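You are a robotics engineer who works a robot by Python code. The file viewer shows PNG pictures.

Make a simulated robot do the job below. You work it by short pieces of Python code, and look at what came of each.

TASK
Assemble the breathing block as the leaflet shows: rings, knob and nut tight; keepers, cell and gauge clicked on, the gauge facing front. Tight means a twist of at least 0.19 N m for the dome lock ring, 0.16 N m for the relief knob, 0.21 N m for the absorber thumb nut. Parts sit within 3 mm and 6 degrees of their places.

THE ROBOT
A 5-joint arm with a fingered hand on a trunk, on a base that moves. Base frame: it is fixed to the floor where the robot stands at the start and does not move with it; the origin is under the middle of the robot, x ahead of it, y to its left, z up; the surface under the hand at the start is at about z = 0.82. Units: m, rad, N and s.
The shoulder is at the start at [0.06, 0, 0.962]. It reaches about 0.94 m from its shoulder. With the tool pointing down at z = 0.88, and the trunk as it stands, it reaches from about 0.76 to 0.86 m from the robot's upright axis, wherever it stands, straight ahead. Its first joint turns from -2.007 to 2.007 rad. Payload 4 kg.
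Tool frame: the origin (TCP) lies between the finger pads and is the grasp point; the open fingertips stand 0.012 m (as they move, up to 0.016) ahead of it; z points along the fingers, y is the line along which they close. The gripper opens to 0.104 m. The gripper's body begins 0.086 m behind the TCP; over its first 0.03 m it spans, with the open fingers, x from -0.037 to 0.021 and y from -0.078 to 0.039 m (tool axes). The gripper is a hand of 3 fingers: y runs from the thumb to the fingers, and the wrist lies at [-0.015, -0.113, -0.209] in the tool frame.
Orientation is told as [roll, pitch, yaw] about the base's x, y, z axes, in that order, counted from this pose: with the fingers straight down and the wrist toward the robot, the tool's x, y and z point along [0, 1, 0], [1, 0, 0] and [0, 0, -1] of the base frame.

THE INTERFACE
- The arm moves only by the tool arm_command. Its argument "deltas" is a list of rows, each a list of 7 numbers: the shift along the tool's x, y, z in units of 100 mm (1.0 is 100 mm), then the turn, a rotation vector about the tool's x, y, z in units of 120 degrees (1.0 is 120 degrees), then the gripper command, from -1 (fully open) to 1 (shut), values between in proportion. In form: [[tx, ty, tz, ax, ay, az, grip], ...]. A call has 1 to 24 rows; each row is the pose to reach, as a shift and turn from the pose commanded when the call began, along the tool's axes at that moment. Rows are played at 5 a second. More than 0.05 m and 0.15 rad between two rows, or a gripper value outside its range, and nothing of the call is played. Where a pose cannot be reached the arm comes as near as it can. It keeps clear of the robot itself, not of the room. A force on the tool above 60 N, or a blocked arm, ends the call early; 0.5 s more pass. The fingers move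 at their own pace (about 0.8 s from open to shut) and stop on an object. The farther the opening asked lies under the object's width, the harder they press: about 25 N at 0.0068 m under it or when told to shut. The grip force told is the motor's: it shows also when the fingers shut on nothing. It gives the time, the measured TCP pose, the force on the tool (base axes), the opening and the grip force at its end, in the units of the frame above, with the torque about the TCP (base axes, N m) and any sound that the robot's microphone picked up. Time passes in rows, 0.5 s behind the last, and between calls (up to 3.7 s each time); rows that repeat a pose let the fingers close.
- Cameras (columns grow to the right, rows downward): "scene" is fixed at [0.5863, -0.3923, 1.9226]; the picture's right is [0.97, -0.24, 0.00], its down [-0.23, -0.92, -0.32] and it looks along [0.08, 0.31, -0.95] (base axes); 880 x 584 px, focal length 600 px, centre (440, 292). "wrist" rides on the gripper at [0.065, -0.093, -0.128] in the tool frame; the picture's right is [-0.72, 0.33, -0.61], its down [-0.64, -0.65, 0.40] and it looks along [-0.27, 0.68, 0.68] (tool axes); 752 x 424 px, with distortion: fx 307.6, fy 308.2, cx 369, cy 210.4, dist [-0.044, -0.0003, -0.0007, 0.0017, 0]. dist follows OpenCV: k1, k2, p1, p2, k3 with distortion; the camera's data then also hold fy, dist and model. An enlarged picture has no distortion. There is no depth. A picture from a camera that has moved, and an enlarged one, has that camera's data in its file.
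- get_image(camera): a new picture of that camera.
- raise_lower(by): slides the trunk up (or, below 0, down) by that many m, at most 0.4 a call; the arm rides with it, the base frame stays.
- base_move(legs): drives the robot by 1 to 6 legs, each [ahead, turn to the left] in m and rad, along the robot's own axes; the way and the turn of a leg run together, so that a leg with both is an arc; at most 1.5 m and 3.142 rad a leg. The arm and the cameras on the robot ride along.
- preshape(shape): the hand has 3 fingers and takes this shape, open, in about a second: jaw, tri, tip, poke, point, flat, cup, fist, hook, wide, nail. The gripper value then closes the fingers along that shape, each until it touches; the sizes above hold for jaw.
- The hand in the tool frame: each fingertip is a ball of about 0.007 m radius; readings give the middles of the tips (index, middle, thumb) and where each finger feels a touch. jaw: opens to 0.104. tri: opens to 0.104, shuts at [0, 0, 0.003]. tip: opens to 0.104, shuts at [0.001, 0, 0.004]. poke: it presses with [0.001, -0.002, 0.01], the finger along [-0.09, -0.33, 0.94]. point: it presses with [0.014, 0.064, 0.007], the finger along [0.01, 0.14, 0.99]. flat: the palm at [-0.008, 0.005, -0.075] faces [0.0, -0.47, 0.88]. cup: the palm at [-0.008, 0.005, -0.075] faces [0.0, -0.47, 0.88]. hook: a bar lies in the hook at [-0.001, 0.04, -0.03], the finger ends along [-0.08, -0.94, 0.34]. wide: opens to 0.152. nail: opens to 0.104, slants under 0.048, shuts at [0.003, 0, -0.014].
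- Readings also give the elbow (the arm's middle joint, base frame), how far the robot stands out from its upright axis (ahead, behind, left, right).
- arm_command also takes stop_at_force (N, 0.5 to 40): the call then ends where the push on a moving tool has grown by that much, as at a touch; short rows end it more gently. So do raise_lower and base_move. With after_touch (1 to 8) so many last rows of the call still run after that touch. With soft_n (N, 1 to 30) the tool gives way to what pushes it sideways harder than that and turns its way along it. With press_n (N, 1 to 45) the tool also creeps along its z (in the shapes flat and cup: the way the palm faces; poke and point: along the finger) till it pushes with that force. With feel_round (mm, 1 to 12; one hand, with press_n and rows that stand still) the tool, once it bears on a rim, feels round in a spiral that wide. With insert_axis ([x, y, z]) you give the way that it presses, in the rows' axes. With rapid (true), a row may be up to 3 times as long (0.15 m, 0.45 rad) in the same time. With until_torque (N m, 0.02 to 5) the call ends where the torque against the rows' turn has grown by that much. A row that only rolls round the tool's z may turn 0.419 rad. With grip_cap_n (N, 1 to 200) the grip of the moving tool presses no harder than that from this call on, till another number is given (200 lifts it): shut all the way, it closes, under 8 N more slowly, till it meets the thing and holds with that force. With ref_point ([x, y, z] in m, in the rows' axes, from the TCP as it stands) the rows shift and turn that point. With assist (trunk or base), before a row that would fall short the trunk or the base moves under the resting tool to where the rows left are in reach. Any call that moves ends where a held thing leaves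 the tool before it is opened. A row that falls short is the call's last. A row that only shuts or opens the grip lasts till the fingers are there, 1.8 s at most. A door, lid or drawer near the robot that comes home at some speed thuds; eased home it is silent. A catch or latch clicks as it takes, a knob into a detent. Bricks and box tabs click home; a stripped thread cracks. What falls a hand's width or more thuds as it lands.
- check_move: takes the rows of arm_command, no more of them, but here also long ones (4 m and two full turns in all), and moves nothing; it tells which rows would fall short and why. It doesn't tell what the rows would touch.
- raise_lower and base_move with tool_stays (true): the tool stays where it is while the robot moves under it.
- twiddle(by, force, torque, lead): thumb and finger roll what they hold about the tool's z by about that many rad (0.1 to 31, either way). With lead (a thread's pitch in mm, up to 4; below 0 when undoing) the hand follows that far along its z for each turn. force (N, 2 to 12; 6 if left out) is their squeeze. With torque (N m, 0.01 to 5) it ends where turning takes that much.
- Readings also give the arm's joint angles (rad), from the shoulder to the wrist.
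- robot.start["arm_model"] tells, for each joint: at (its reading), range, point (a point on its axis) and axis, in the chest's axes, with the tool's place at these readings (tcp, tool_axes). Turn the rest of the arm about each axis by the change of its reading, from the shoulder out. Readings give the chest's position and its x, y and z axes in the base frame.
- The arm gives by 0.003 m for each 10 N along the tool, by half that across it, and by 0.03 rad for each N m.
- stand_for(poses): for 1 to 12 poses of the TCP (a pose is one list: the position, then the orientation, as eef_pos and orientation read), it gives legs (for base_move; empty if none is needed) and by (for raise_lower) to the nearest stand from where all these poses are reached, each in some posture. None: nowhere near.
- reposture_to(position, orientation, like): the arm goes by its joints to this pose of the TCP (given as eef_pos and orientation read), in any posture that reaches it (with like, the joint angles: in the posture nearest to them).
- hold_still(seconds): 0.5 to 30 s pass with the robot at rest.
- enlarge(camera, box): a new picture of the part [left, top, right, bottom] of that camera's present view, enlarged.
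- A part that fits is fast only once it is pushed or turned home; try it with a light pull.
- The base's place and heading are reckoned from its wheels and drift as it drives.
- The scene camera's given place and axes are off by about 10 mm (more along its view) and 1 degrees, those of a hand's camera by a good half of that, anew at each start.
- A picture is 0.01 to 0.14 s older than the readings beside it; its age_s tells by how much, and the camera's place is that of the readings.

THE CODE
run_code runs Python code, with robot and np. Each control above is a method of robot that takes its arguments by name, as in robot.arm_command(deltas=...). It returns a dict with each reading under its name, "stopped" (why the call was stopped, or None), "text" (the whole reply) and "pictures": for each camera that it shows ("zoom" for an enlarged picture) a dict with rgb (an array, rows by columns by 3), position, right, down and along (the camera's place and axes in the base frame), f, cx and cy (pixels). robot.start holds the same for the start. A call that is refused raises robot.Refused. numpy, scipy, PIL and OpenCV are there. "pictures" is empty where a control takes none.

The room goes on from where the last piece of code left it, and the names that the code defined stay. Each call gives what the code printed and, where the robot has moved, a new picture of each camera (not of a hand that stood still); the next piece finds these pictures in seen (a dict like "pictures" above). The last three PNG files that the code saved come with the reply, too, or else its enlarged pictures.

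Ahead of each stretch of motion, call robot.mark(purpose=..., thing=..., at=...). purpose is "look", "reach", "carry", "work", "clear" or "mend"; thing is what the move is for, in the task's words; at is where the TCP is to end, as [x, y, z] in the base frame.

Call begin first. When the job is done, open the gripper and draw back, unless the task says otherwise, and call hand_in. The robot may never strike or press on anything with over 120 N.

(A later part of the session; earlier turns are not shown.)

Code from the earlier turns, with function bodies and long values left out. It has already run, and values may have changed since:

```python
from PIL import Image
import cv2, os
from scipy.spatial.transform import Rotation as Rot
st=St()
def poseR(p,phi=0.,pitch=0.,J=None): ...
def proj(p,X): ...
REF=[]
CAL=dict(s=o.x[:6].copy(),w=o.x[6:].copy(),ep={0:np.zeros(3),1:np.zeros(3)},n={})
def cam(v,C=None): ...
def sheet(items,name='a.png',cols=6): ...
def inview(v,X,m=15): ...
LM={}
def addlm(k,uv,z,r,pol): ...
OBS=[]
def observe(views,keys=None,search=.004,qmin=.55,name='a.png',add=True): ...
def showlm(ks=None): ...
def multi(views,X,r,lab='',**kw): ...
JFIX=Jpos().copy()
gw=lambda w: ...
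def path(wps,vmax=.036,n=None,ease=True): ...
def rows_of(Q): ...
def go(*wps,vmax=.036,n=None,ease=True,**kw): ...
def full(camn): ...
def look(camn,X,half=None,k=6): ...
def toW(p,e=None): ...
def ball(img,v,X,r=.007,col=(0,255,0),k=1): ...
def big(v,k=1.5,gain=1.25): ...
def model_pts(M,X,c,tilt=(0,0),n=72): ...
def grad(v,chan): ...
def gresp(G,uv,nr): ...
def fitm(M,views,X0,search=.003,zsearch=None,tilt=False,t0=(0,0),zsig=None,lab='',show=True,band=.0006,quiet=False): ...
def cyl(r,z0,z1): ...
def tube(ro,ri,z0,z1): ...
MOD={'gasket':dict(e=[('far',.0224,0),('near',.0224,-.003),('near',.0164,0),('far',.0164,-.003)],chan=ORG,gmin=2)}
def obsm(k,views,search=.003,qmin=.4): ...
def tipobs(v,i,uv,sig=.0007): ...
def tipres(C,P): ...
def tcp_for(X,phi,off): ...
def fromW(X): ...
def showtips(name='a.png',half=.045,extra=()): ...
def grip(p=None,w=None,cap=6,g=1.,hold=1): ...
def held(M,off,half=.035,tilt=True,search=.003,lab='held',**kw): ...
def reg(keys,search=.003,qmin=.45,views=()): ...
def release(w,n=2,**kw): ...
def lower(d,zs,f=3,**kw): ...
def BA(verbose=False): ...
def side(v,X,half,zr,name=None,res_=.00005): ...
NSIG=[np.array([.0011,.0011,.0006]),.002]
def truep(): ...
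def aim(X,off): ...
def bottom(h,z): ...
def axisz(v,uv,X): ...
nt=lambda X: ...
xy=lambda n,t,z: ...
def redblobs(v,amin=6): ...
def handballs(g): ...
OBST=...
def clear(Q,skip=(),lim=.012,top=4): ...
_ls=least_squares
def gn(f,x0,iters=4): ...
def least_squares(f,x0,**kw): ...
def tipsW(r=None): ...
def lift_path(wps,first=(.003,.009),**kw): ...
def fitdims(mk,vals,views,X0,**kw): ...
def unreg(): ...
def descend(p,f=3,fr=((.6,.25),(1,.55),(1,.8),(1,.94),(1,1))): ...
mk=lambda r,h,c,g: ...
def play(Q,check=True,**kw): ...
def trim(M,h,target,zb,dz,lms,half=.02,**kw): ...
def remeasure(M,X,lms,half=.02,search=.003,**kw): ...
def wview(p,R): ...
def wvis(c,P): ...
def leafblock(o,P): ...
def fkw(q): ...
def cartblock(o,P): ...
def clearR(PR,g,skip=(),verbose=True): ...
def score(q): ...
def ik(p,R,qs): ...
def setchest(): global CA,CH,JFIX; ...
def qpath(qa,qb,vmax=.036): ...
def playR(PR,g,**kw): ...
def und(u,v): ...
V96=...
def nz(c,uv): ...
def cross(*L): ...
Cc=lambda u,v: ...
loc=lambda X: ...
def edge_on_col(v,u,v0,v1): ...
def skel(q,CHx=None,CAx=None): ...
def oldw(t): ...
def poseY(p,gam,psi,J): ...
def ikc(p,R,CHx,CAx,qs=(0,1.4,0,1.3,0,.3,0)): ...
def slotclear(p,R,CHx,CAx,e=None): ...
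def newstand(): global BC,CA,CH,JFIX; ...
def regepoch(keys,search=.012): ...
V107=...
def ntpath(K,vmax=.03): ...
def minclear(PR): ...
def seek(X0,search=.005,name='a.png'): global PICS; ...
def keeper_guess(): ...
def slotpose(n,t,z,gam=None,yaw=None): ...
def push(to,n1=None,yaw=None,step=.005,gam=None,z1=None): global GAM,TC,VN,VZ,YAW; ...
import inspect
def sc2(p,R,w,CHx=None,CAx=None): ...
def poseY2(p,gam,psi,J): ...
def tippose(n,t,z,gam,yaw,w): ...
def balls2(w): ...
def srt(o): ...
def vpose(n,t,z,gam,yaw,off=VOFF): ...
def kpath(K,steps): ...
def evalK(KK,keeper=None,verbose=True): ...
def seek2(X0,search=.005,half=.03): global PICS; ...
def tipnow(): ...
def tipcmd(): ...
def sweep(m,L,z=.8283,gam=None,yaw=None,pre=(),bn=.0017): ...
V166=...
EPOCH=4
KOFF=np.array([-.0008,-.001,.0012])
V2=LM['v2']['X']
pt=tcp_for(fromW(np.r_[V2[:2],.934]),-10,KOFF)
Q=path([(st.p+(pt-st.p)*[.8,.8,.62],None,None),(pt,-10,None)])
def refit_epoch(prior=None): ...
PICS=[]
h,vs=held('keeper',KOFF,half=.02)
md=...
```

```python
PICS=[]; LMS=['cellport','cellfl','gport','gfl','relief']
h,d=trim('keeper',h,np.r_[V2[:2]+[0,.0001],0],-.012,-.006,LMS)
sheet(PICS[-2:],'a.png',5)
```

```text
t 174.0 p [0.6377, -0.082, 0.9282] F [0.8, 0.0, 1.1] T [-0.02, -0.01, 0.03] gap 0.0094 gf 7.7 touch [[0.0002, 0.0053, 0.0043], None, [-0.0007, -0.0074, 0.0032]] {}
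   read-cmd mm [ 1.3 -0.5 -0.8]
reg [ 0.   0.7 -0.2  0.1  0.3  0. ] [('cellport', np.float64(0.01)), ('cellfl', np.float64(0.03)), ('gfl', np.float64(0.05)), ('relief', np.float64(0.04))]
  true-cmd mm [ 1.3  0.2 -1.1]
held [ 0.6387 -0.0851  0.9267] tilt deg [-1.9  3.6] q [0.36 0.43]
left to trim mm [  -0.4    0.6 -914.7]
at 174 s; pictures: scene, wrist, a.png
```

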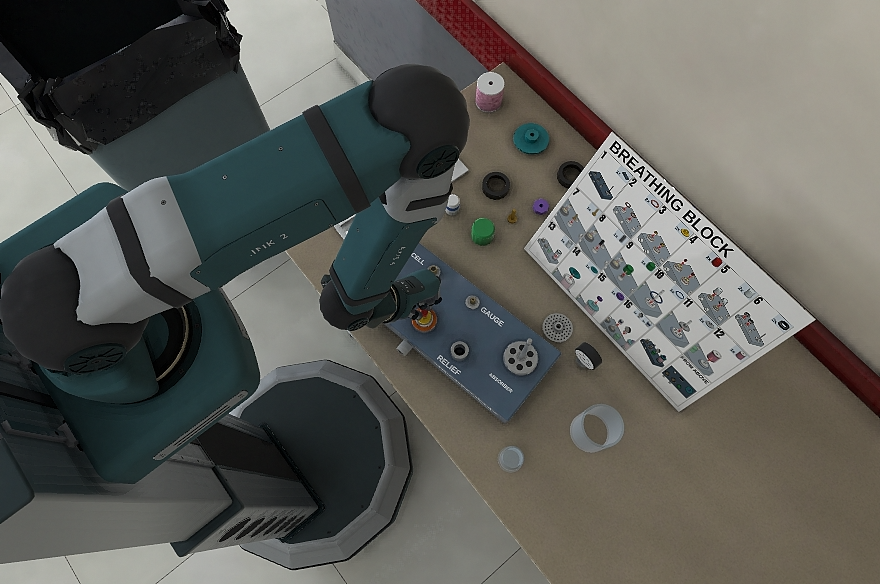

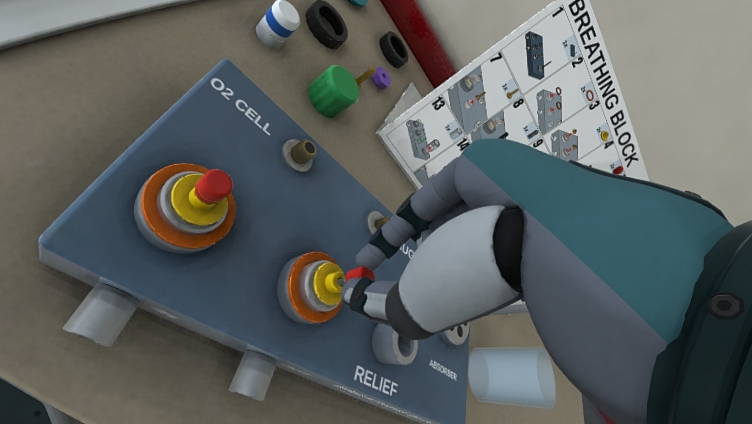

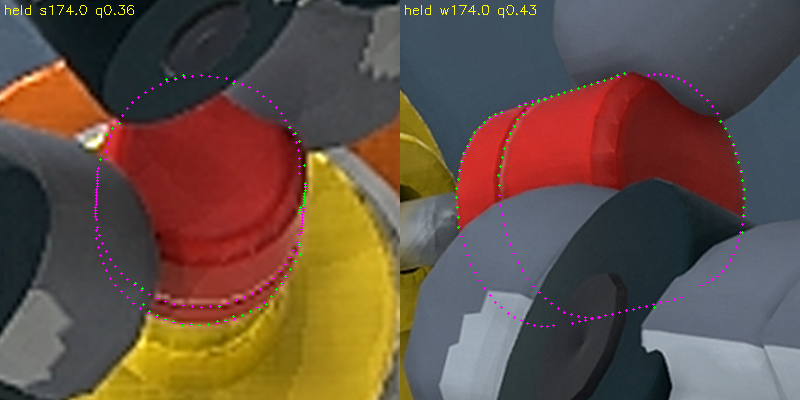

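```python
robot.mark(purpose='work',thing='second red keeper',at=[float(x) for x in st.p-[0,0,.008]])
r=lower(d,[.0015,.0035,.005,.0062,.0072,.008],f=3); print(r['text'][:400])
PICS=[]; h=remeasure('keeper',h['X']+[d[0],d[1],-.007],LMS); print((h['X']-V2)*1e3); sheet(PICS[-2:],'a.png',5)
```

```text
t 175.4 p [0.637, -0.0813, 0.9227] F [-0.3, -0.3, 1.7] T [-0.02, 0.0, -0.02] gap 0.0074 gf 7.2 touch [[-0.0007, 0.0057, 0.0044], None, [-0.0016, -0.0072, 0.0036]] {}
   read-cmd mm [ 1.  -0.4  1.7]
t: 175.4
eef_pos: [0.637, -0.0813, 0.9227]
orientation: [-0.175, 0.002, 0.454]
force: [-0.3, -0.3, 1.7]
torque: [-0.02, 0.0, -0.02]
finger_gap: 0.0074
gripper_force: 7.2
shape: tip
fingertips: [[0.0009, 0.0096, 0.0047], [-0.0083, -0.003, -0.0583], [-0.0001, -0.0131, 0.0031]]
touch: [[-0.0007, 0.0057, 0.0044], -, [-0.0016, -0.0072, 0.0036]]
joint angles: [0.204, 1.332, 0.0, 2.264, 0.0, -1.119, -0.2
reg [ 0.8 -0.2 -0.6  0.2  0.6 -0.6] [('cellport', np.float64(0.01)), ('cellfl', np.float64(0.03)), ('gfl', np.float64(0.12)), ('relief', np.float64(0.07))]
  true-cmd mm [ 1.8 -0.6  1. ]
now [ 0.6379 -0.0844  0.9196] tilt deg [-1.   0.8] q [0.42 0.43]
[ 0.4141  0.5551 25.0473]
at 175 s; pictures: scene, wrist, a.png
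```

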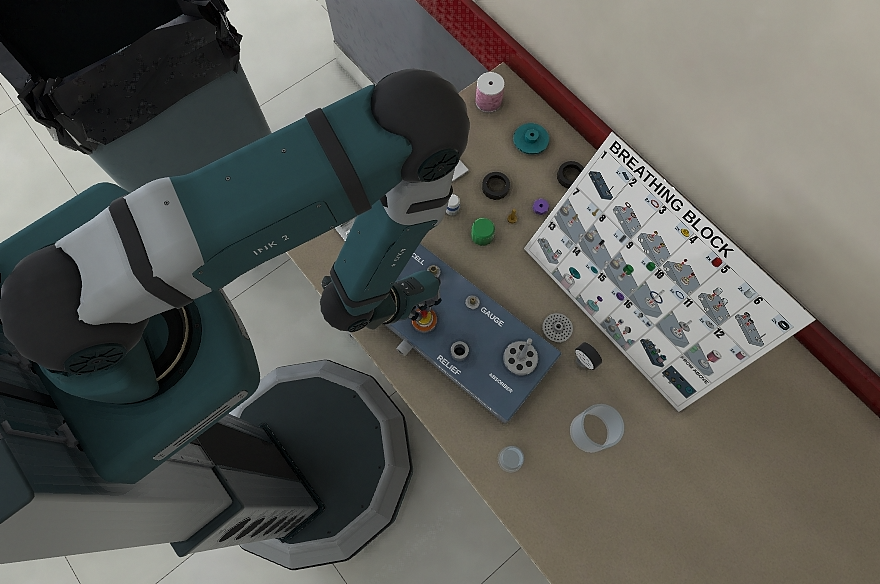

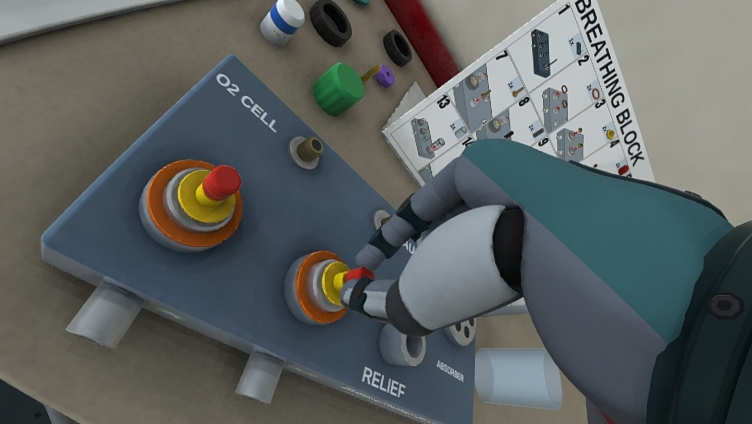

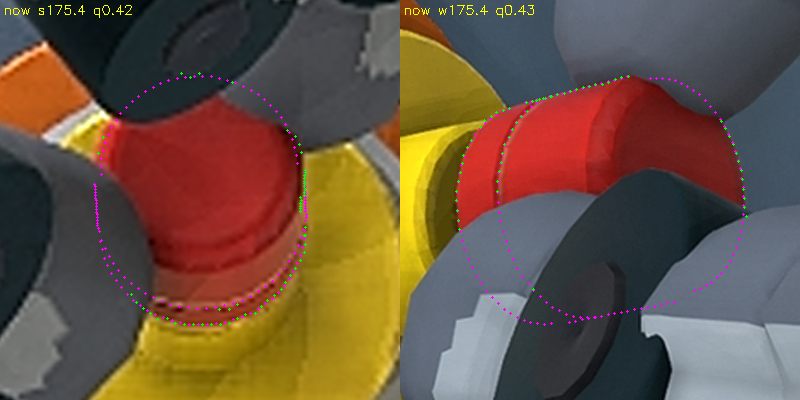

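```python
r=lower([-.0003,-.0002],[.0006,.0012,.0018],f=3); print(r['text'][-300:])
PICS=[]; h=remeasure('keeper',h['X']+[0,0,-.001],LMS); print((h['X']-V2)*1e3); sheet(PICS[-2:],'a.png',5)
```

```text
t 176.5 p [0.6369, -0.0823, 0.9197] F [0.0, -0.5, 2.6] T [-0.05, -0.04, -0.03] gap 0.0087 gf 6.6 touch [[0.0005, 0.0053, 0.0032], None, [-0.0016, -0.0062, 0.003]] {'heard': 'snap'}
   read-cmd mm [ 1.2 -1.2  0.5]
t the tool's z of: [0.0, 0.0]
trunk travel left (down, up): [-0.934, 0.056]
robot x, y, heading: [0.2602, -0.1824, 0.428]
stands out: [0.467, 0.286, 0.326, 0.326]
chest position: [0.2607, -0.1853, 1.4213]
chest axes: [[0.9088, 0.4172, 0.0001], [-0.4172, 0.9088, 0.0], [-0.0001, 0.0, 1.0]]
heard: snap
reg [ 0.2  0.6 -0.2 -0.1  0.   0.2] [('cellport', np.float64(0.01)), ('cellfl', np.float64(0.02)), ('gfl', np.float64(0.05)), ('relief', np.float64(0.04))]
  true-cmd mm [ 1.5 -0.6  0.3]
now [ 0.6375 -0.0849  0.9186] tilt deg [ 0.8 -0.2] q [0.35 0.43]
[-0.0626 -0.0031 24.0675]
at 176 s; pictures: scene, wrist, a.png
```

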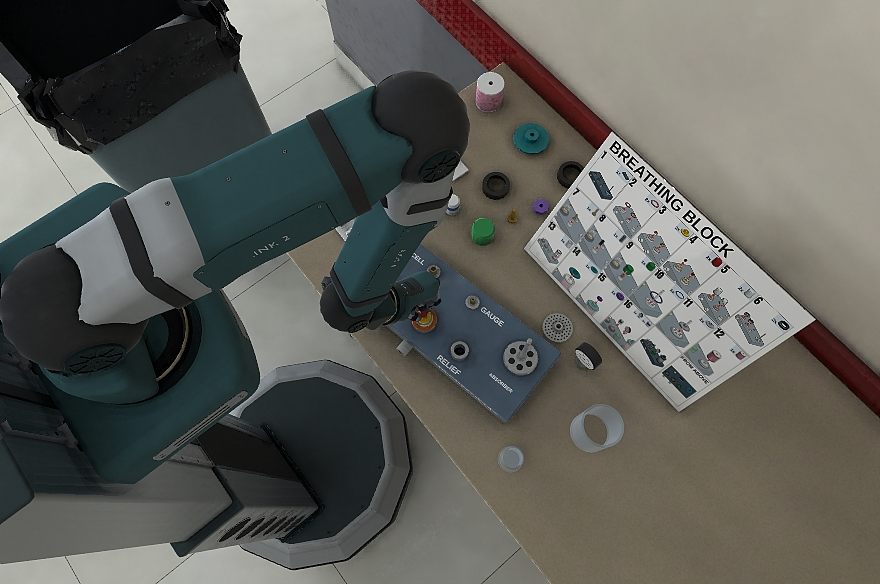

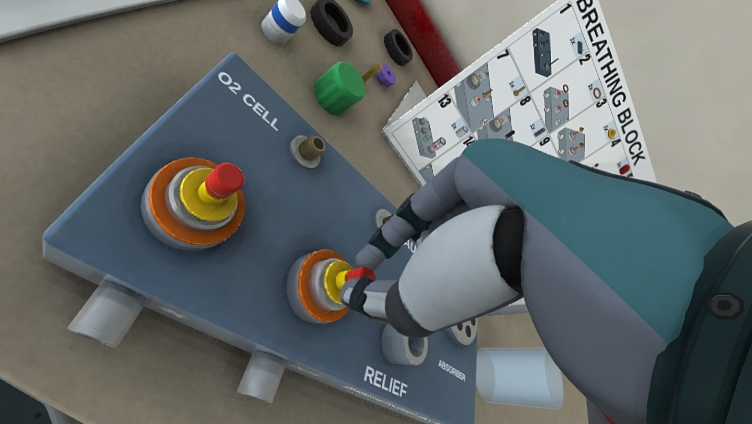

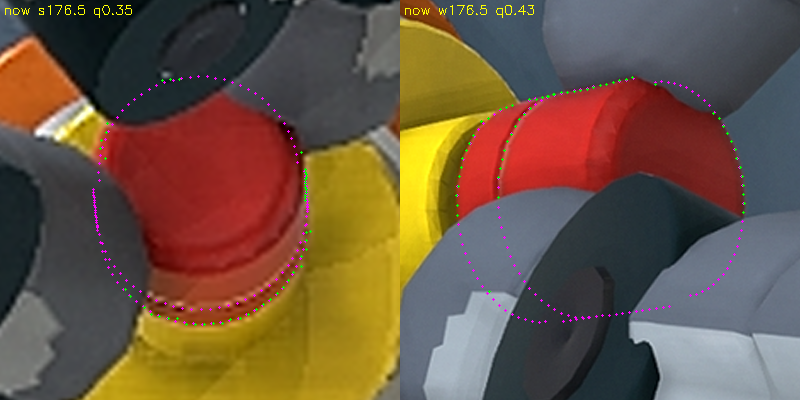

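```python
r=play([(st.p+[0,0,z],st.phi,st.g) for z in(.0012,.0024,.0034)],stop_at_force=4); print(r['stopped'])
PICS=[]; h=remeasure('keeper',h['X'],LMS); print((h['X']-V2)*1e3)
D1=np.r_[OBST['dome1'][0][:2],.84]; D2=np.r_[OBST['dome2'][0][:2],.84]
sd1=look('scene',D1); sd2=look('scene',D2)
def crop(v,X,half,S=600,gain=1.4):
    c=cam(v); m=proj(c,X)[0]; k=S/2/(half*c['f']/((np.array(X)-c['position'])@c['along']))
    return cv2.warpAffine(np.clip(v['rgb']*gain,0,255).astype(np.uint8),np.array([[k,0,S/2-k*m[0]],[0,k,S/2-k*m[1]]]),(S,S),flags=cv2.INTER_CUBIC)
Image.fromarray(np.hstack([crop(sd1,D1,.04),crop(sd2,D2,.04),crop(V166['dome1'],D1,.04)])).save('a.png')
print(V96.keys() if isinstance(V96,dict) else type(V96), V107.keys() if isinstance(V107,dict) else type(V107))
Image.fromarray(np.hstack([crop(V96['dome1'],D1,.04),crop(V107['ring1'],np.r_[OBST['ring1'][0][:2],.83],.04),crop(V166['ring1'],np.r_[OBST['ring1'][0][:2],.83],.04)])).save('b.png')
```

```text
t 177.6 p [0.6354, -0.0816, 0.9232] F [-0.3, -0.9, -2.2] T [-0.02, 0.0, -0.02] gap 0.0074 gf 4.1 touch [[-0.0009, 0.0054, 0.0044], None, [-0.0003, -0.0064, 0.0035]] {}
   read-cmd mm [-0.3 -0.5  0.6]
None
reg [ 0.5 -0.2 -0.1  0.2  0.4 -0.3] [('cellport', np.float64(0.02)), ('cellfl', np.float64(0.03)), ('gfl', np.float64(0.06)), ('relief', np.float64(0.03))]
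  true-cmd mm [ 0.2 -0.7  0.4]
now [ 0.6374 -0.0849  0.9186] tilt deg [ 0.5 -0.6] q [0.38 0.46]
[-0.0766  0.08   24.0552]
dict_keys(['cart', 'lid', 'ring2', 'dome1', 'cell']) dict_keys(['ring1', 'ring2', 'knob', 'poppet', 'cell', 'spring', 'gauge', 'nut', 'blue'])
at 178 s; pictures: scene, wrist, a.png, b.png
```

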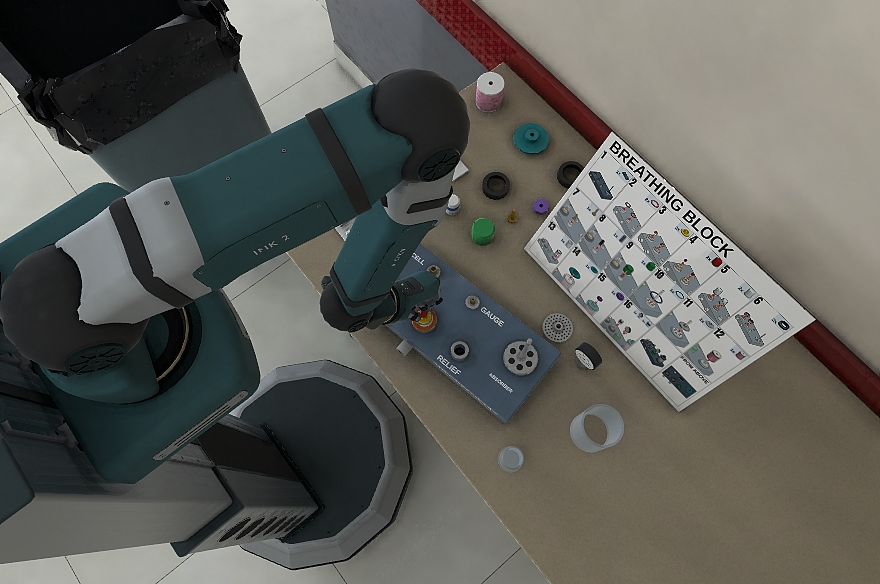

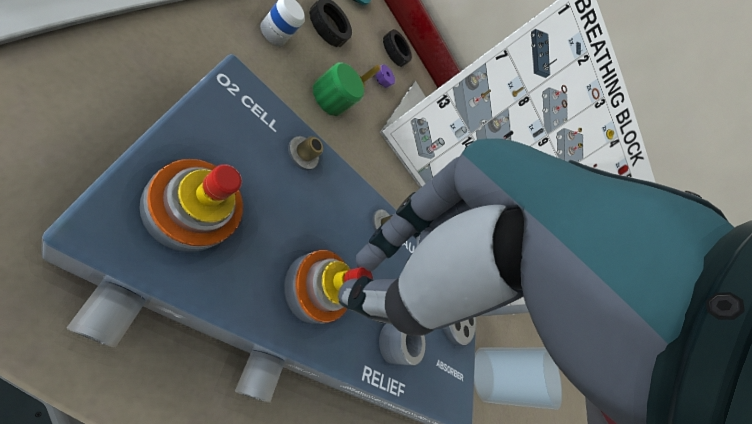

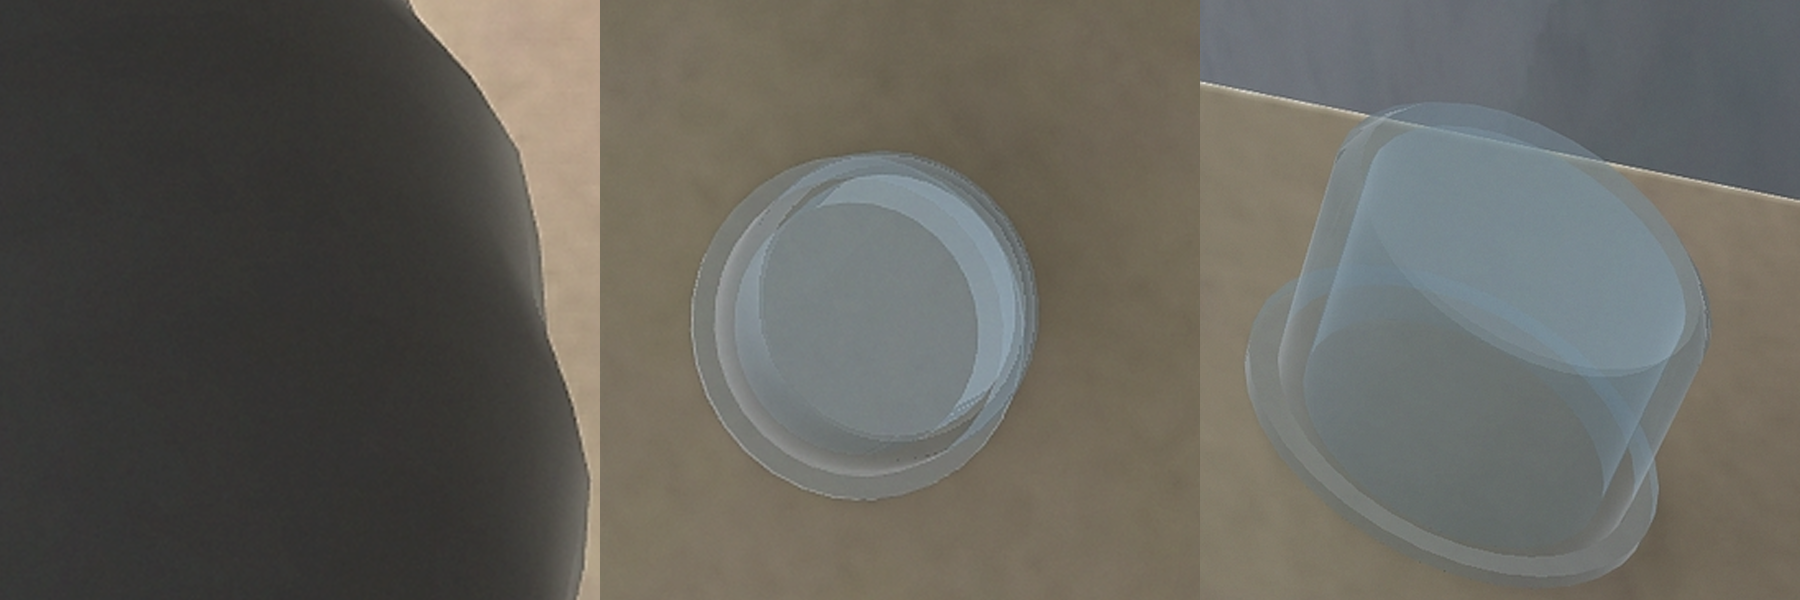

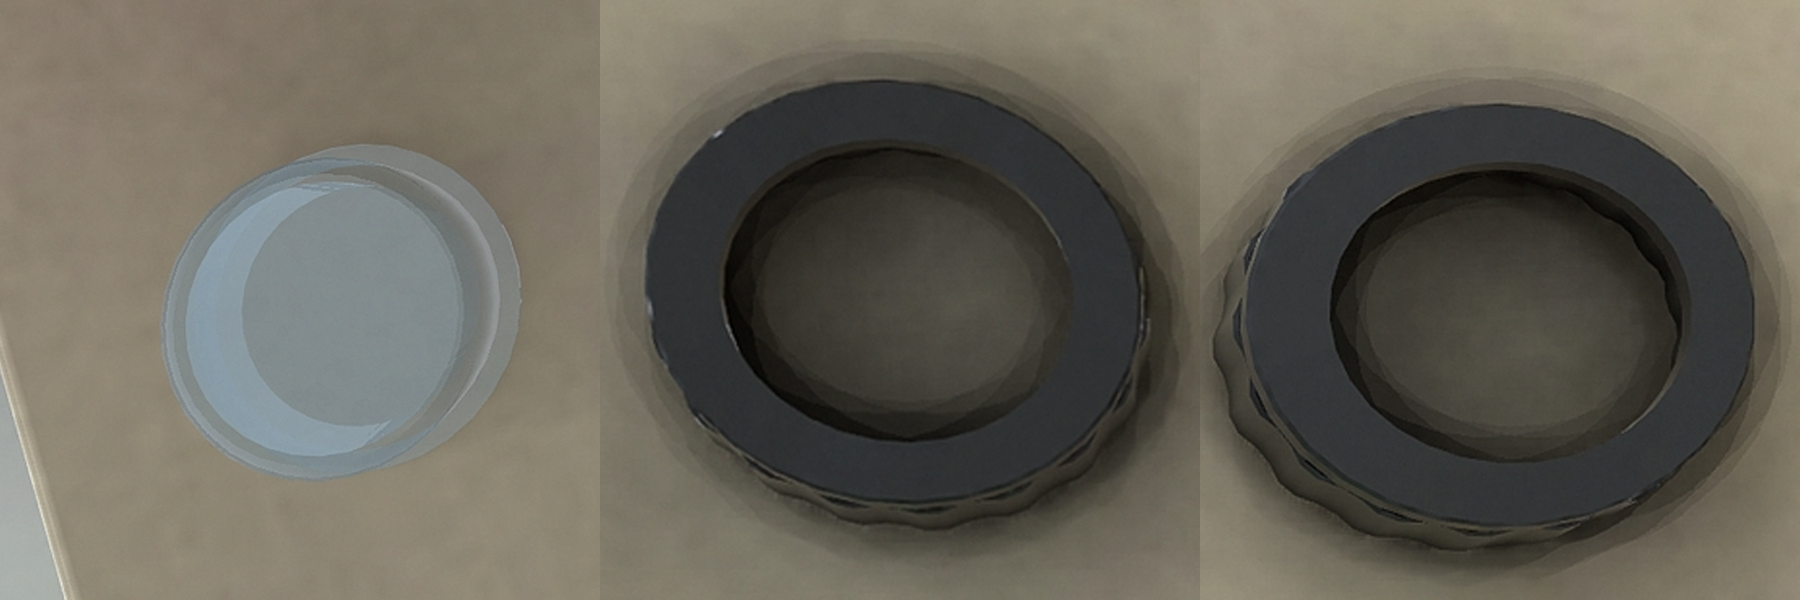

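```python
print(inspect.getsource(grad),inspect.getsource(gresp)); print(type(REF), list(REF.keys()) if isinstance(REF,dict) else '')
def overlay(v,M,X,half,t=(0,0),S=700,gain=1.4):
    c=cam(v); Xc=np.array(X)+[0,0,np.mean([e[2] for e in M['e']])]; m=proj(c,Xc)[0]; k=S/2/(half*c['f']/((Xc-c['position'])@c['along']))
    im=cv2.warpAffine(np.clip(v['rgb']*gain,0,255).astype(np.uint8),np.array([[k,0,S/2-k*m[0]],[0,k,S/2-k*m[1]]]),(S,S),flags=cv2.INTER_CUBIC)
    P,T,I=model_pts(M,X,c,t); uv=proj(c,P@Rot.from_rotvec([t[0],t[1],0]).as_matrix().T+X)
    for a in (uv-m)*k+S/2: cv2.circle(im,(int(round(a[0])),int(round(a[1]))),1,(255,0,255),-1)
    return im
def score(M,views,X,Gs=None):
    s=0
    for i,v in enumerate(views):
        c=cam(v); P,T,I=model_pts(M,X,c); W=P+X; uv=proj(c,W); d=proj(c,W+1e-4*T)-uv; d/=np.linalg.norm(d,axis=1,keepdims=True)
        s+=np.sqrt(gresp(Gs[i],uv,np.c_[d[:,1],-d[:,0]])).mean()
    return s
def optdims(mk,v0,views,X0,span=.002,freez=False,it=3):
    """each view gets its own shift; the sizes are shared"""
    v0=np.array(v0,float); Gs=[grad(v,None) for v in views]; Xs=[np.array(X0,float) for _ in views]
    for k in range(it):
        Xs=[fitm(mk(*v0),[v],X,search=.004 if k==0 else .001,show=False,quiet=True)['X'] for v,X in zip(views,Xs)]
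        for j in range(len(v0)):
            g=np.linspace(-span,span,21)/(1+k); sc=[]
            for x in g:
                w=v0.copy(); w[j]+=x; sc.append(sum(score(mk(*w),[v],X,[G]) for v,X,G in zip(views,Xs,Gs)))
            v0[j]+=g[int(np.argmax(sc))]
    print('dims mm',np.round(v0*1e3,2),[np.round(X,4) for X in Xs]); return v0,Xs
def mkdome(rf,tf,ro,ri,H,hi): return dict(e=[('near',rf,0),('all',rf,tf),('near',ro,tf),('side',ro,tf+.002,H-.003),('side',ri,.004,hi-.002),('all',ri,hi),('far',ro-.0002,H-.001),('all',ri,0)],gmin=.5)
vs=[V166['dome1'],V96['dome1']]
v0,Xs=optdims(mkdome,[.023,.002,.0197,.017,.040,.037],vs,np.r_[D1[:2],.82])
Image.fromarray(np.hstack([overlay(v,mkdome(*v0),X,.042) for v,X in zip(vs,Xs)])).save('a.png')
```

```text
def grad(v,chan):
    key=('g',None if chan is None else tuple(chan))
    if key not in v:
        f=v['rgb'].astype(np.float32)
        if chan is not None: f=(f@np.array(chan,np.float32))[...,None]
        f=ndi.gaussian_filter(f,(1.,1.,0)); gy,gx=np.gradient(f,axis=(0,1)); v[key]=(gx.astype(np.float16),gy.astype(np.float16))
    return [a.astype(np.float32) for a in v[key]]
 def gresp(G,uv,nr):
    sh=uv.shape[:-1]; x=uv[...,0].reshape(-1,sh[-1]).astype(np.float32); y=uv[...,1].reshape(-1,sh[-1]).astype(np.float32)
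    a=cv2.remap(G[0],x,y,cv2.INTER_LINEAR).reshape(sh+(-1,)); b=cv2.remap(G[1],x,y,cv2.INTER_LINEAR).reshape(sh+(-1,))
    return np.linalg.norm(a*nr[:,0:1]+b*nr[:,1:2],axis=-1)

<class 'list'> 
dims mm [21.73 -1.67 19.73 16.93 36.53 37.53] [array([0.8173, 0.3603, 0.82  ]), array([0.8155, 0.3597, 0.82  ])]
at 178 s; pictures: a.png
```

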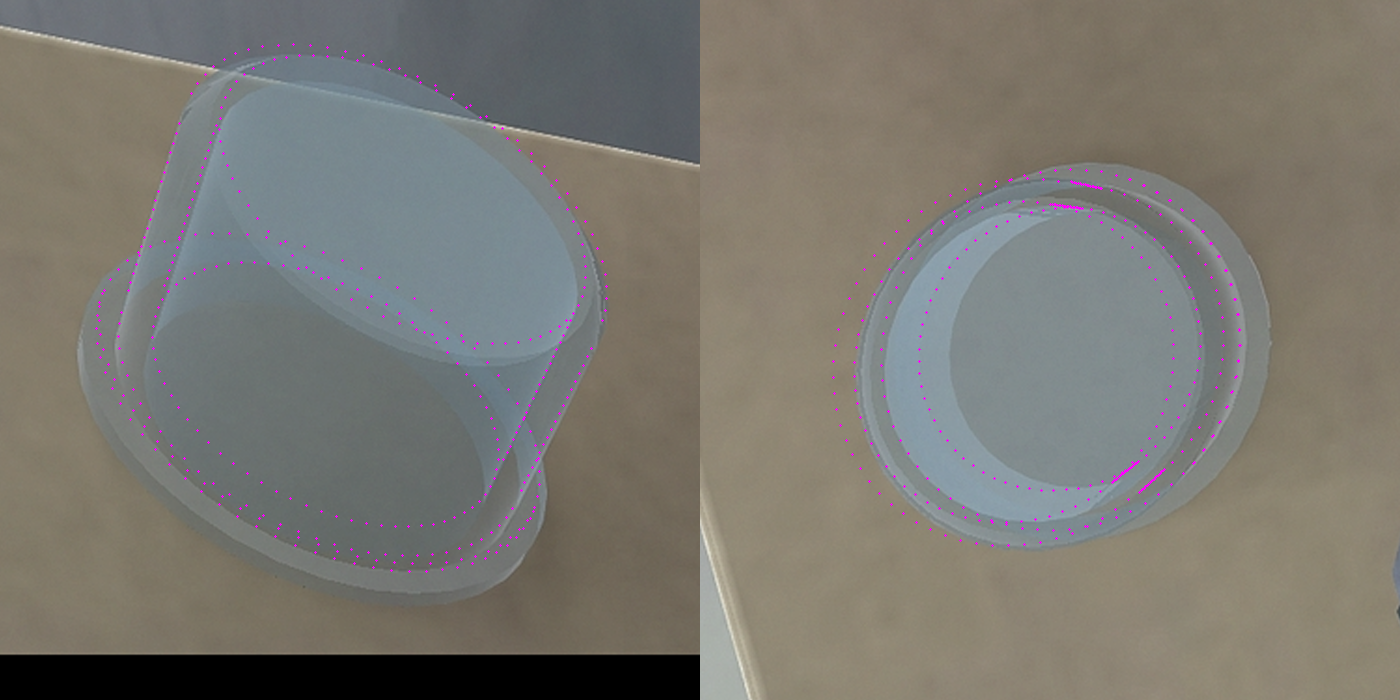

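```python
MF=dict(e=[('near',.023,0),('near',.023,.0025),('side',.0197,.006,.03),('side',.017,.006,.03),('near',.0197,.0028)],gmin=.5)
PICS=[]; Xa=[fitm(MF,[v],np.r_[D1[:2]+[0,-.004],.82],search=.007,lab='d1')['X'] for v in vs]
v0,Xs=optdims(mkdome,[.023,.0025,.0197,.017,.042,.040],vs,Xa[0],span=.003)
Image.fromarray(np.hstack([overlay(v,mkdome(*v0),X,.042) for v,X in zip(vs,Xs)])).save('a.png'); sheet(PICS,'b.png')
```

```text
d1 [0.8169 0.3553 0.82  ] tilt deg [ 0. -0.] q [0.54]
d1 [0.8154 0.3572 0.82  ] tilt deg [-0. -0.] q [0.66]
dims mm [22.6  -0.4  19.55 19.65 42.15 37.2 ] [array([0.8167, 0.3539, 0.82  ]), array([0.8155, 0.3568, 0.82  ])]
at 178 s; pictures: a.png, b.png
```

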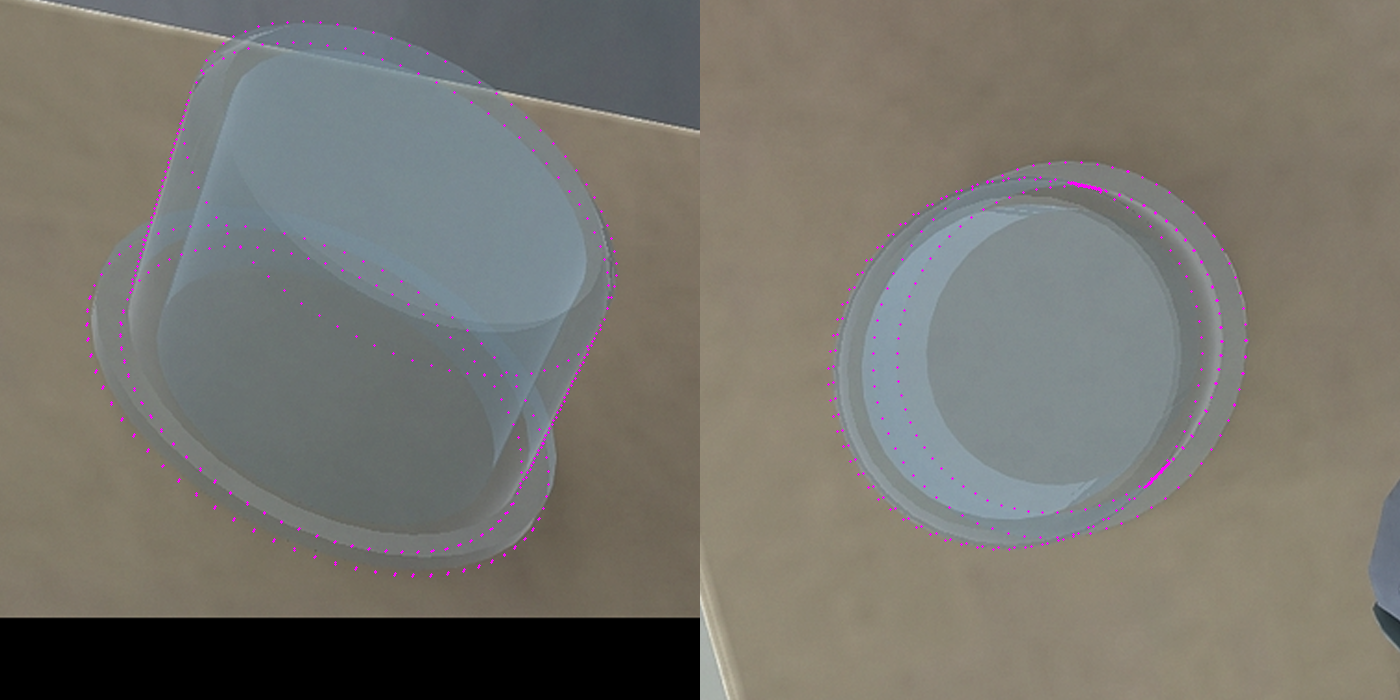

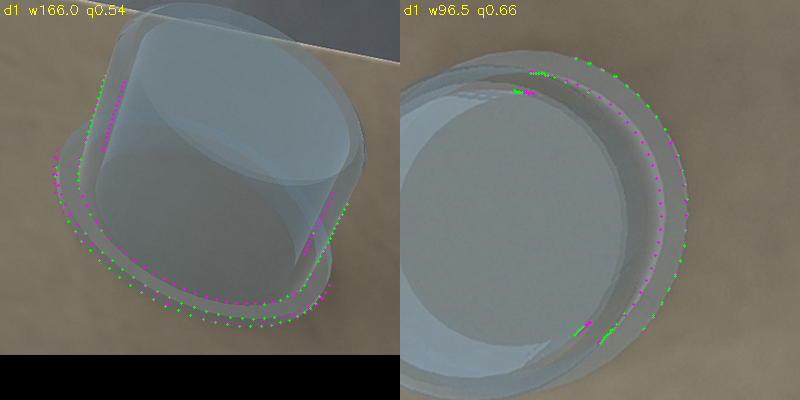

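```python
v0,Xs=optdims(mkdome,[.0223,.0028,.0193,.0164,.0415,.0385],vs,Xa[0],span=.0009)
MOD['dome']=mkdome(*v0); DOME=v0
PICS=[]; m2=fitm(MOD['dome'],[sd2],np.r_[D2[:2],.82],search=.006,lab='d2'); print(nt(m2['X']),nt(Xs[0]),nt(Xs[1]))
Image.fromarray(np.hstack([overlay(v,MOD['dome'],X,.036,S=640) for v,X in zip(vs+[sd2],Xs+[m2['X']])])).save('a.png')
```

```text
dims mm [22.44  2.95 19.48 16.54 41.77 39.91] [array([0.8168, 0.3545, 0.82  ]), array([0.8157, 0.3565, 0.82  ])]
d2 [ 0.722  -0.3583  0.82  ] tilt deg [-0. -0.] q [0.76]
[ 0.5165 -0.6187  0.82  ] [ 0.8904 -0.0045  0.82  ] [ 0.8902 -0.0023  0.82  ]
at 178 s; pictures: a.png
```

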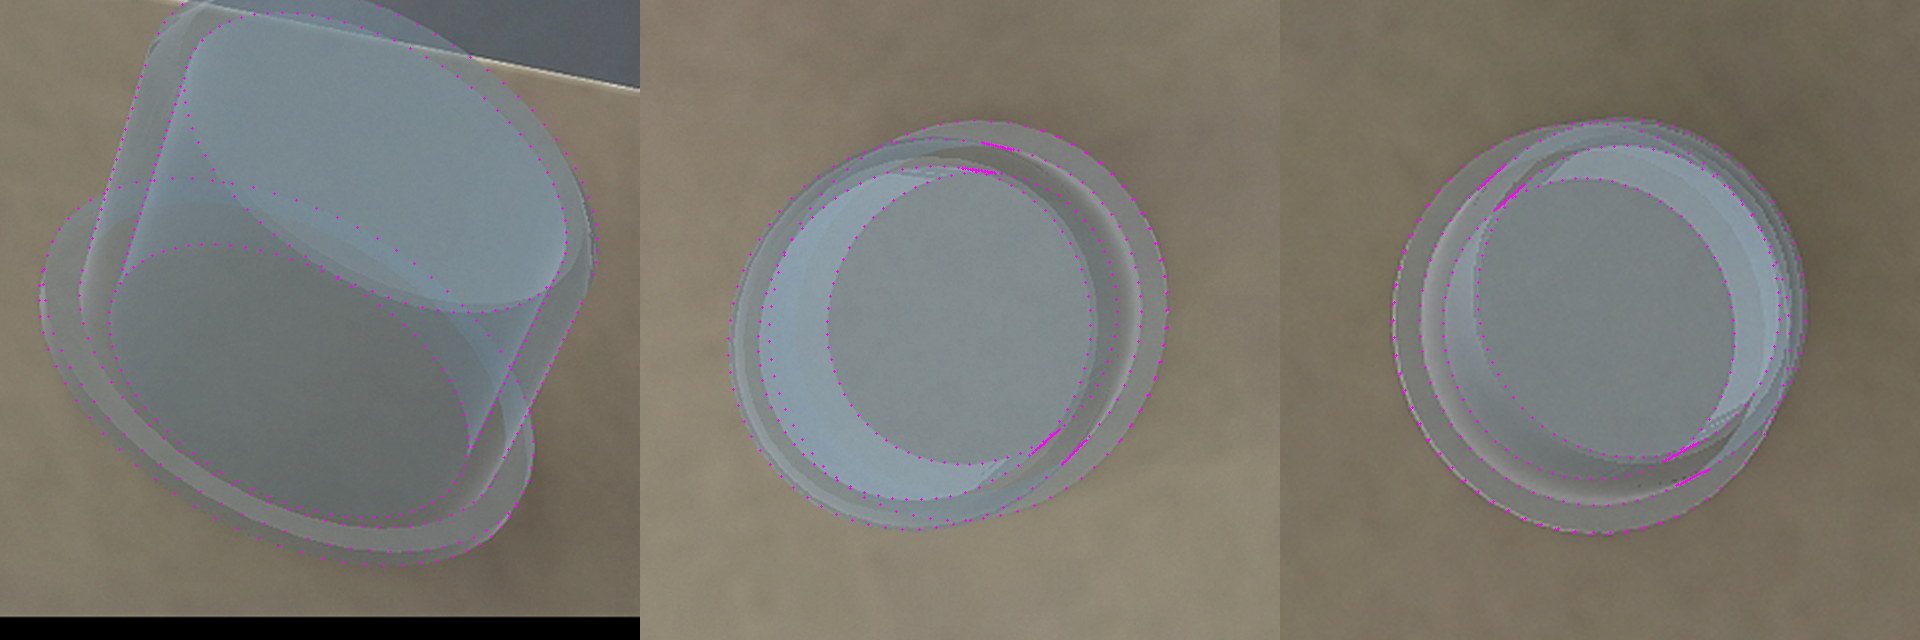

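```python
D2=m2['X'].copy(); D1=Xs[1].copy(); OBST['dome2']=(D2,.0225,.863); OBST['dome1']=(D1,.0225,.863)
OBST['v1']=(LM['v1']['X'],.023,.919); OBST['v2']=(LM['v2']['X'],.023,.919)
POFF=np.array([0,-.001,.0035]); BIAS=np.array([.001,0,0])
pg=tcp_for(fromW(D2+[0,0,.033]),-10,POFF)-BIAS
p0=st.p.copy()
Q=[(p0,st.phi,gw(.024)),(p0+[0,0,.003],st.phi,gw(.03))]; st_p=st.p.copy(); g0=st.g
st.p=p0+[0,0,.003]; st.g=gw(.03)
Q+=path([(p0+[0,-.005,.03],None,gw(.034)),(pg+[-.012,.05,.085],None,gw(.06)),(pg+[0,0,.04],None,gw(.062)),(pg,None,gw(.062))]); st.p=st_p; st.g=g0
clear(Q[3:],skip=('dome2','v2')); print(len(Q))
robot.mark(purpose='reach',thing='clear dome (near one)',at=[float(x) for x in pg])
r=play(Q)
PICS=[]; md=fitm(MOD['dome'],[look('wrist',D2+[0,0,.02],half=.04)],D2,search=.004,lab='d2'); print('axis in tool mm',st.Rm.T@(fromW(md['X']+[0,0,.033])-st.pm)*1e3); sheet(PICS,'a.png')
```

```text
clearance [('relief', (0.045, 'itip')), ('rod', (0.049, 'i3')), ('block', (0.058, 'itip')), ('tube', (0.063, 'i3'))]
14
t 181.7 p [0.7244, -0.3565, 0.8571] F [-0.6, -0.1, -0.3] T [-0.02, 0.01, -0.03] gap 0.0647 gf 0.2 touch None {}
   read-cmd mm [ 0.4 -0.2  0.7]
d2 [ 0.7207 -0.359   0.82  ] tilt deg [-0. -0.] q [0.85]
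axis in tool mm [-0.6639 -1.5352  4.273 ]
at 182 s; pictures: scene, wrist, a.png
```

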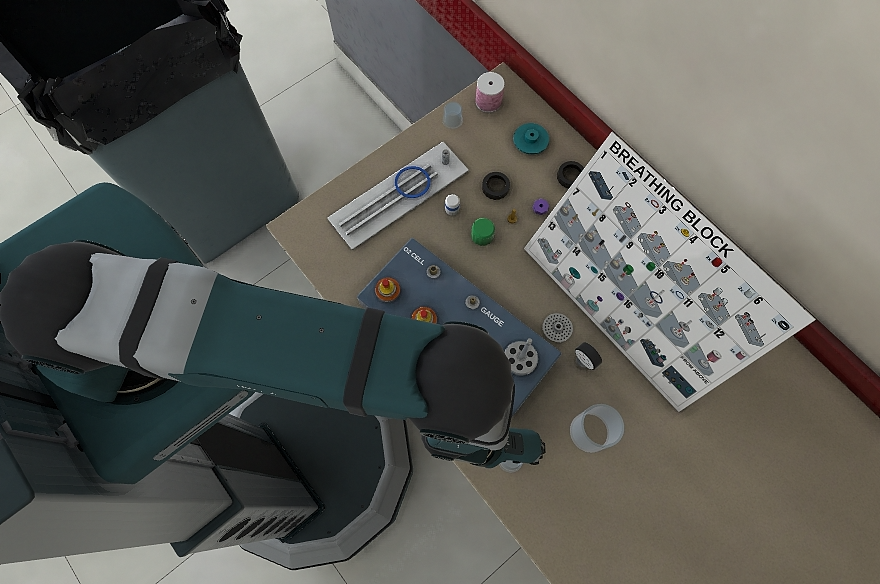

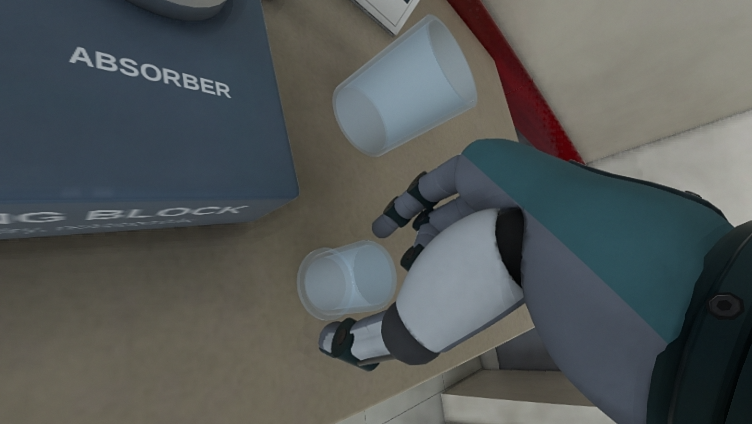

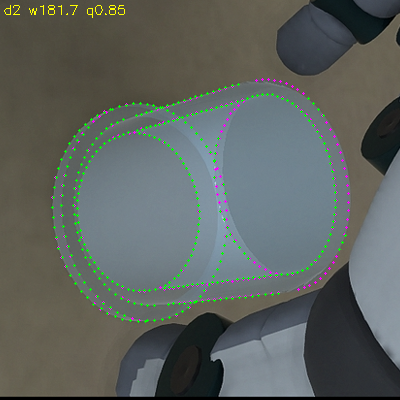

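```python
TUBE=np.r_[OBST['tube'][0][:2],.86]; V181={'tube':look('wrist',TUBE,half=.065)}
r=grip(cap=6,hold=1); print(r['fingertips'])
PICS=[]; md=fitm(MOD['dome'],[look('wrist',D2+[0,0,.02],half=.04)],md['X'],search=.003,tilt=True,lab='d2'); DOFF=st.Rm.T@(fromW(md['X'])-st.pm); print('base in tool mm',DOFF*1e3)
if r['finger_gap']>.03 and r['gripper_force']>4:
    pt=tcp_for(fromW(np.r_[V2[:2],.903]),-10,DOFF)-BIAS
    Q=lift_path([(st.p+[-.003,.01,.065],None,None),(pt+[.03,-.11,.042],None,None),(pt+[0,0,.040],None,None),(pt+[0,0,.018],None,None),(pt,None,None)])
    print(len(Q)); print(np.round([nt(toW(p+poseR(p,ph,J=JFIX)@DOFF)[0]) for p,ph,g in Q],3))
    clear(Q[3:],skip=('dome2','v2'))
```

```text
t 183.4 p [0.7244, -0.3566, 0.8569] F [0.05, 0.05, 0.14] T [-0.01, 0.0, 0.02] gap 0.0346 gf 6.1 touch [[0.0009, 0.0155, 0.0036], None, [-0.0016, -0.0231, 0.0029]] {}
   read-cmd mm [ 0.4 -0.3  0.5]
[[-0.0003, 0.0201, 0.0048], [-0.0093, -0.0037, -0.0492], [-0.0001, -0.0287, 0.0031]]
d2 [ 0.7182 -0.3585  0.82  ] tilt deg [ 0.1 -0.8] q [0.65]
base in tool mm [ 4.9474 -4.1164 36.5889]
15
[[ 0.513 -0.617  0.823]
 [ 0.513 -0.617  0.829]
 [ 0.513 -0.614  0.844]
 [ 0.514 -0.604  0.875]
 [ 0.517 -0.579  0.894]
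 [ 0.52  -0.55   0.906]
 [ 0.523 -0.52   0.917]
 [ 0.526 -0.49   0.928]
 [ 0.529 -0.46   0.938]
 [ 0.533 -0.429  0.943]
 [ 0.538 -0.398  0.944]
 [ 0.543 -0.366  0.943]
 [ 0.548 -0.336  0.937]
 [ 0.548 -0.334  0.914]
 [ 0.548 -0.334  0.903]]
clearance [('block', (0.057, 'itip')), ('v1', (0.058, 'ttip')), ('rod', (0.062, 'i3')), ('relief', (0.077, 'itip'))]
at 183 s; pictures: scene, wrist, 930_zoom.png, 934_zoom.png
```

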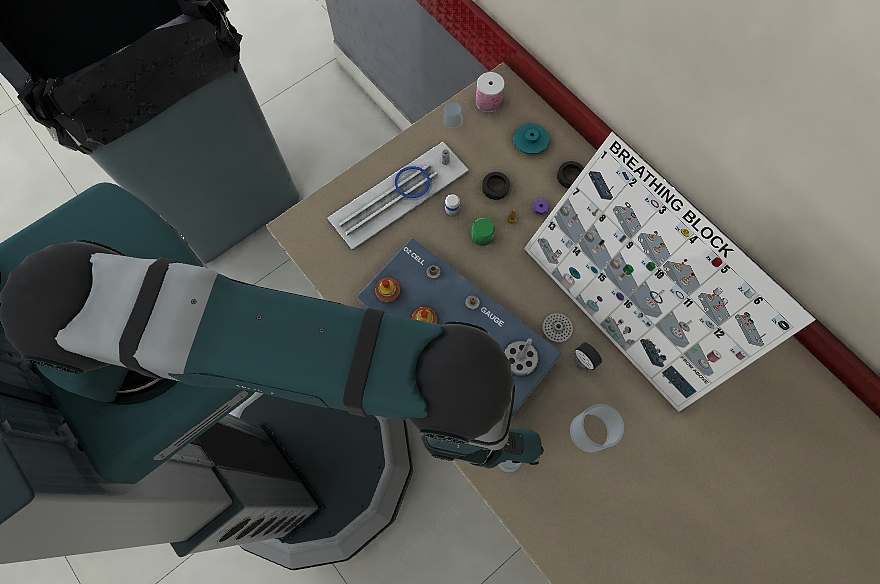

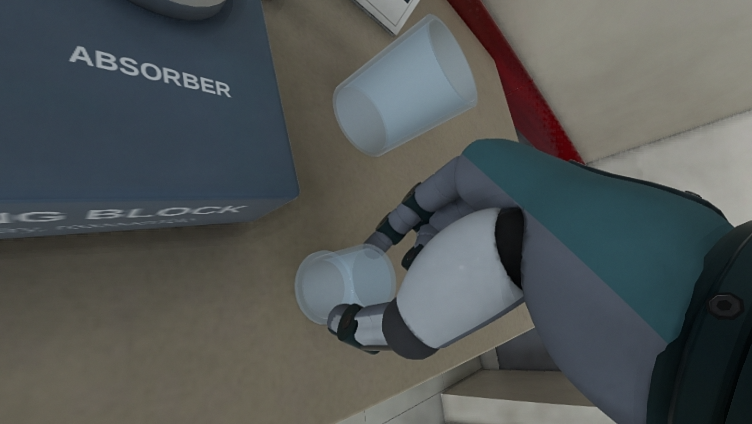

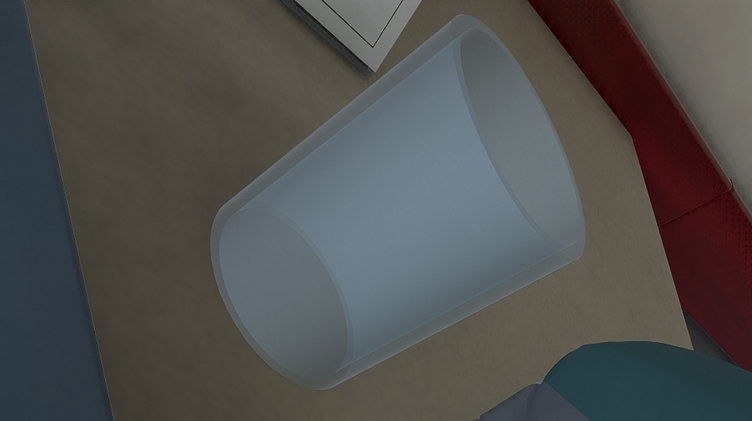

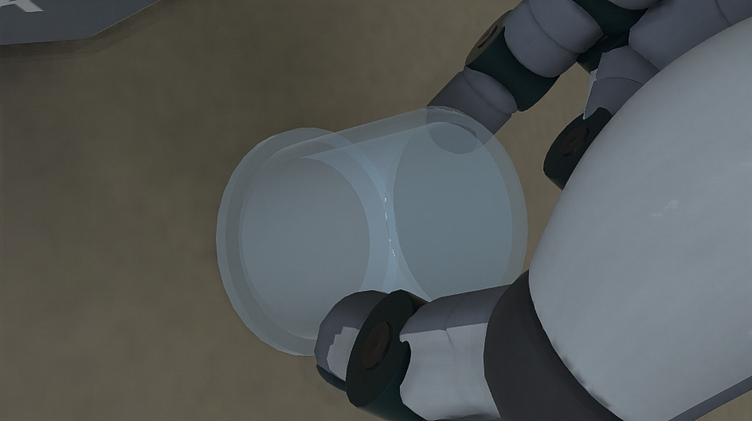

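```python
Q=lift_path([(st.p+[-.003,.01,.065],None,None),(pt+[.03,-.11,.042],None,None),(pt+[0,0,.038],None,None)])
Q+=[(pt+[0,0,z],st.phi,st.g) for z in(.024,.010,.002)]
robot.mark(purpose='carry',thing='clear dome',at=[float(x) for x in pt-[0,0,.019]])
r=play(Q)
PICS=[]; reg(LMS); h,vs=held('dome',DOFF,half=.045); print((h['X']-V2)*1e3); sheet(PICS[-2:],'a.png')
```

```text
t 187.2 p [0.6405, -0.08, 0.9418] F [-0.3, -0.3, -0.3] T [-0.01, 0.01, -0.02] gap 0.034 gf 5.9 touch [[0.0004, 0.0159, 0.0041], None, [0.0, -0.0227, 0.0029]] {}
   read-cmd mm [ 1.3  1.  -0.1]
reg [ 0.7  0.1  0.   0.2 -0.1 -0. ] [('cellport', np.float64(0.01)), ('cellfl', np.float64(0.03)), ('gport', np.float64(0.02)), ('gfl', np.float64(0.03))]
  true-cmd mm [ 1.9  1.1 -0. ]
held [ 0.638  -0.0829  0.9055] tilt deg [0.8 0.2] q [0.53 0.58]
[ 0.4505  2.0676 10.9627]
at 187 s; pictures: scene, wrist, a.png
```

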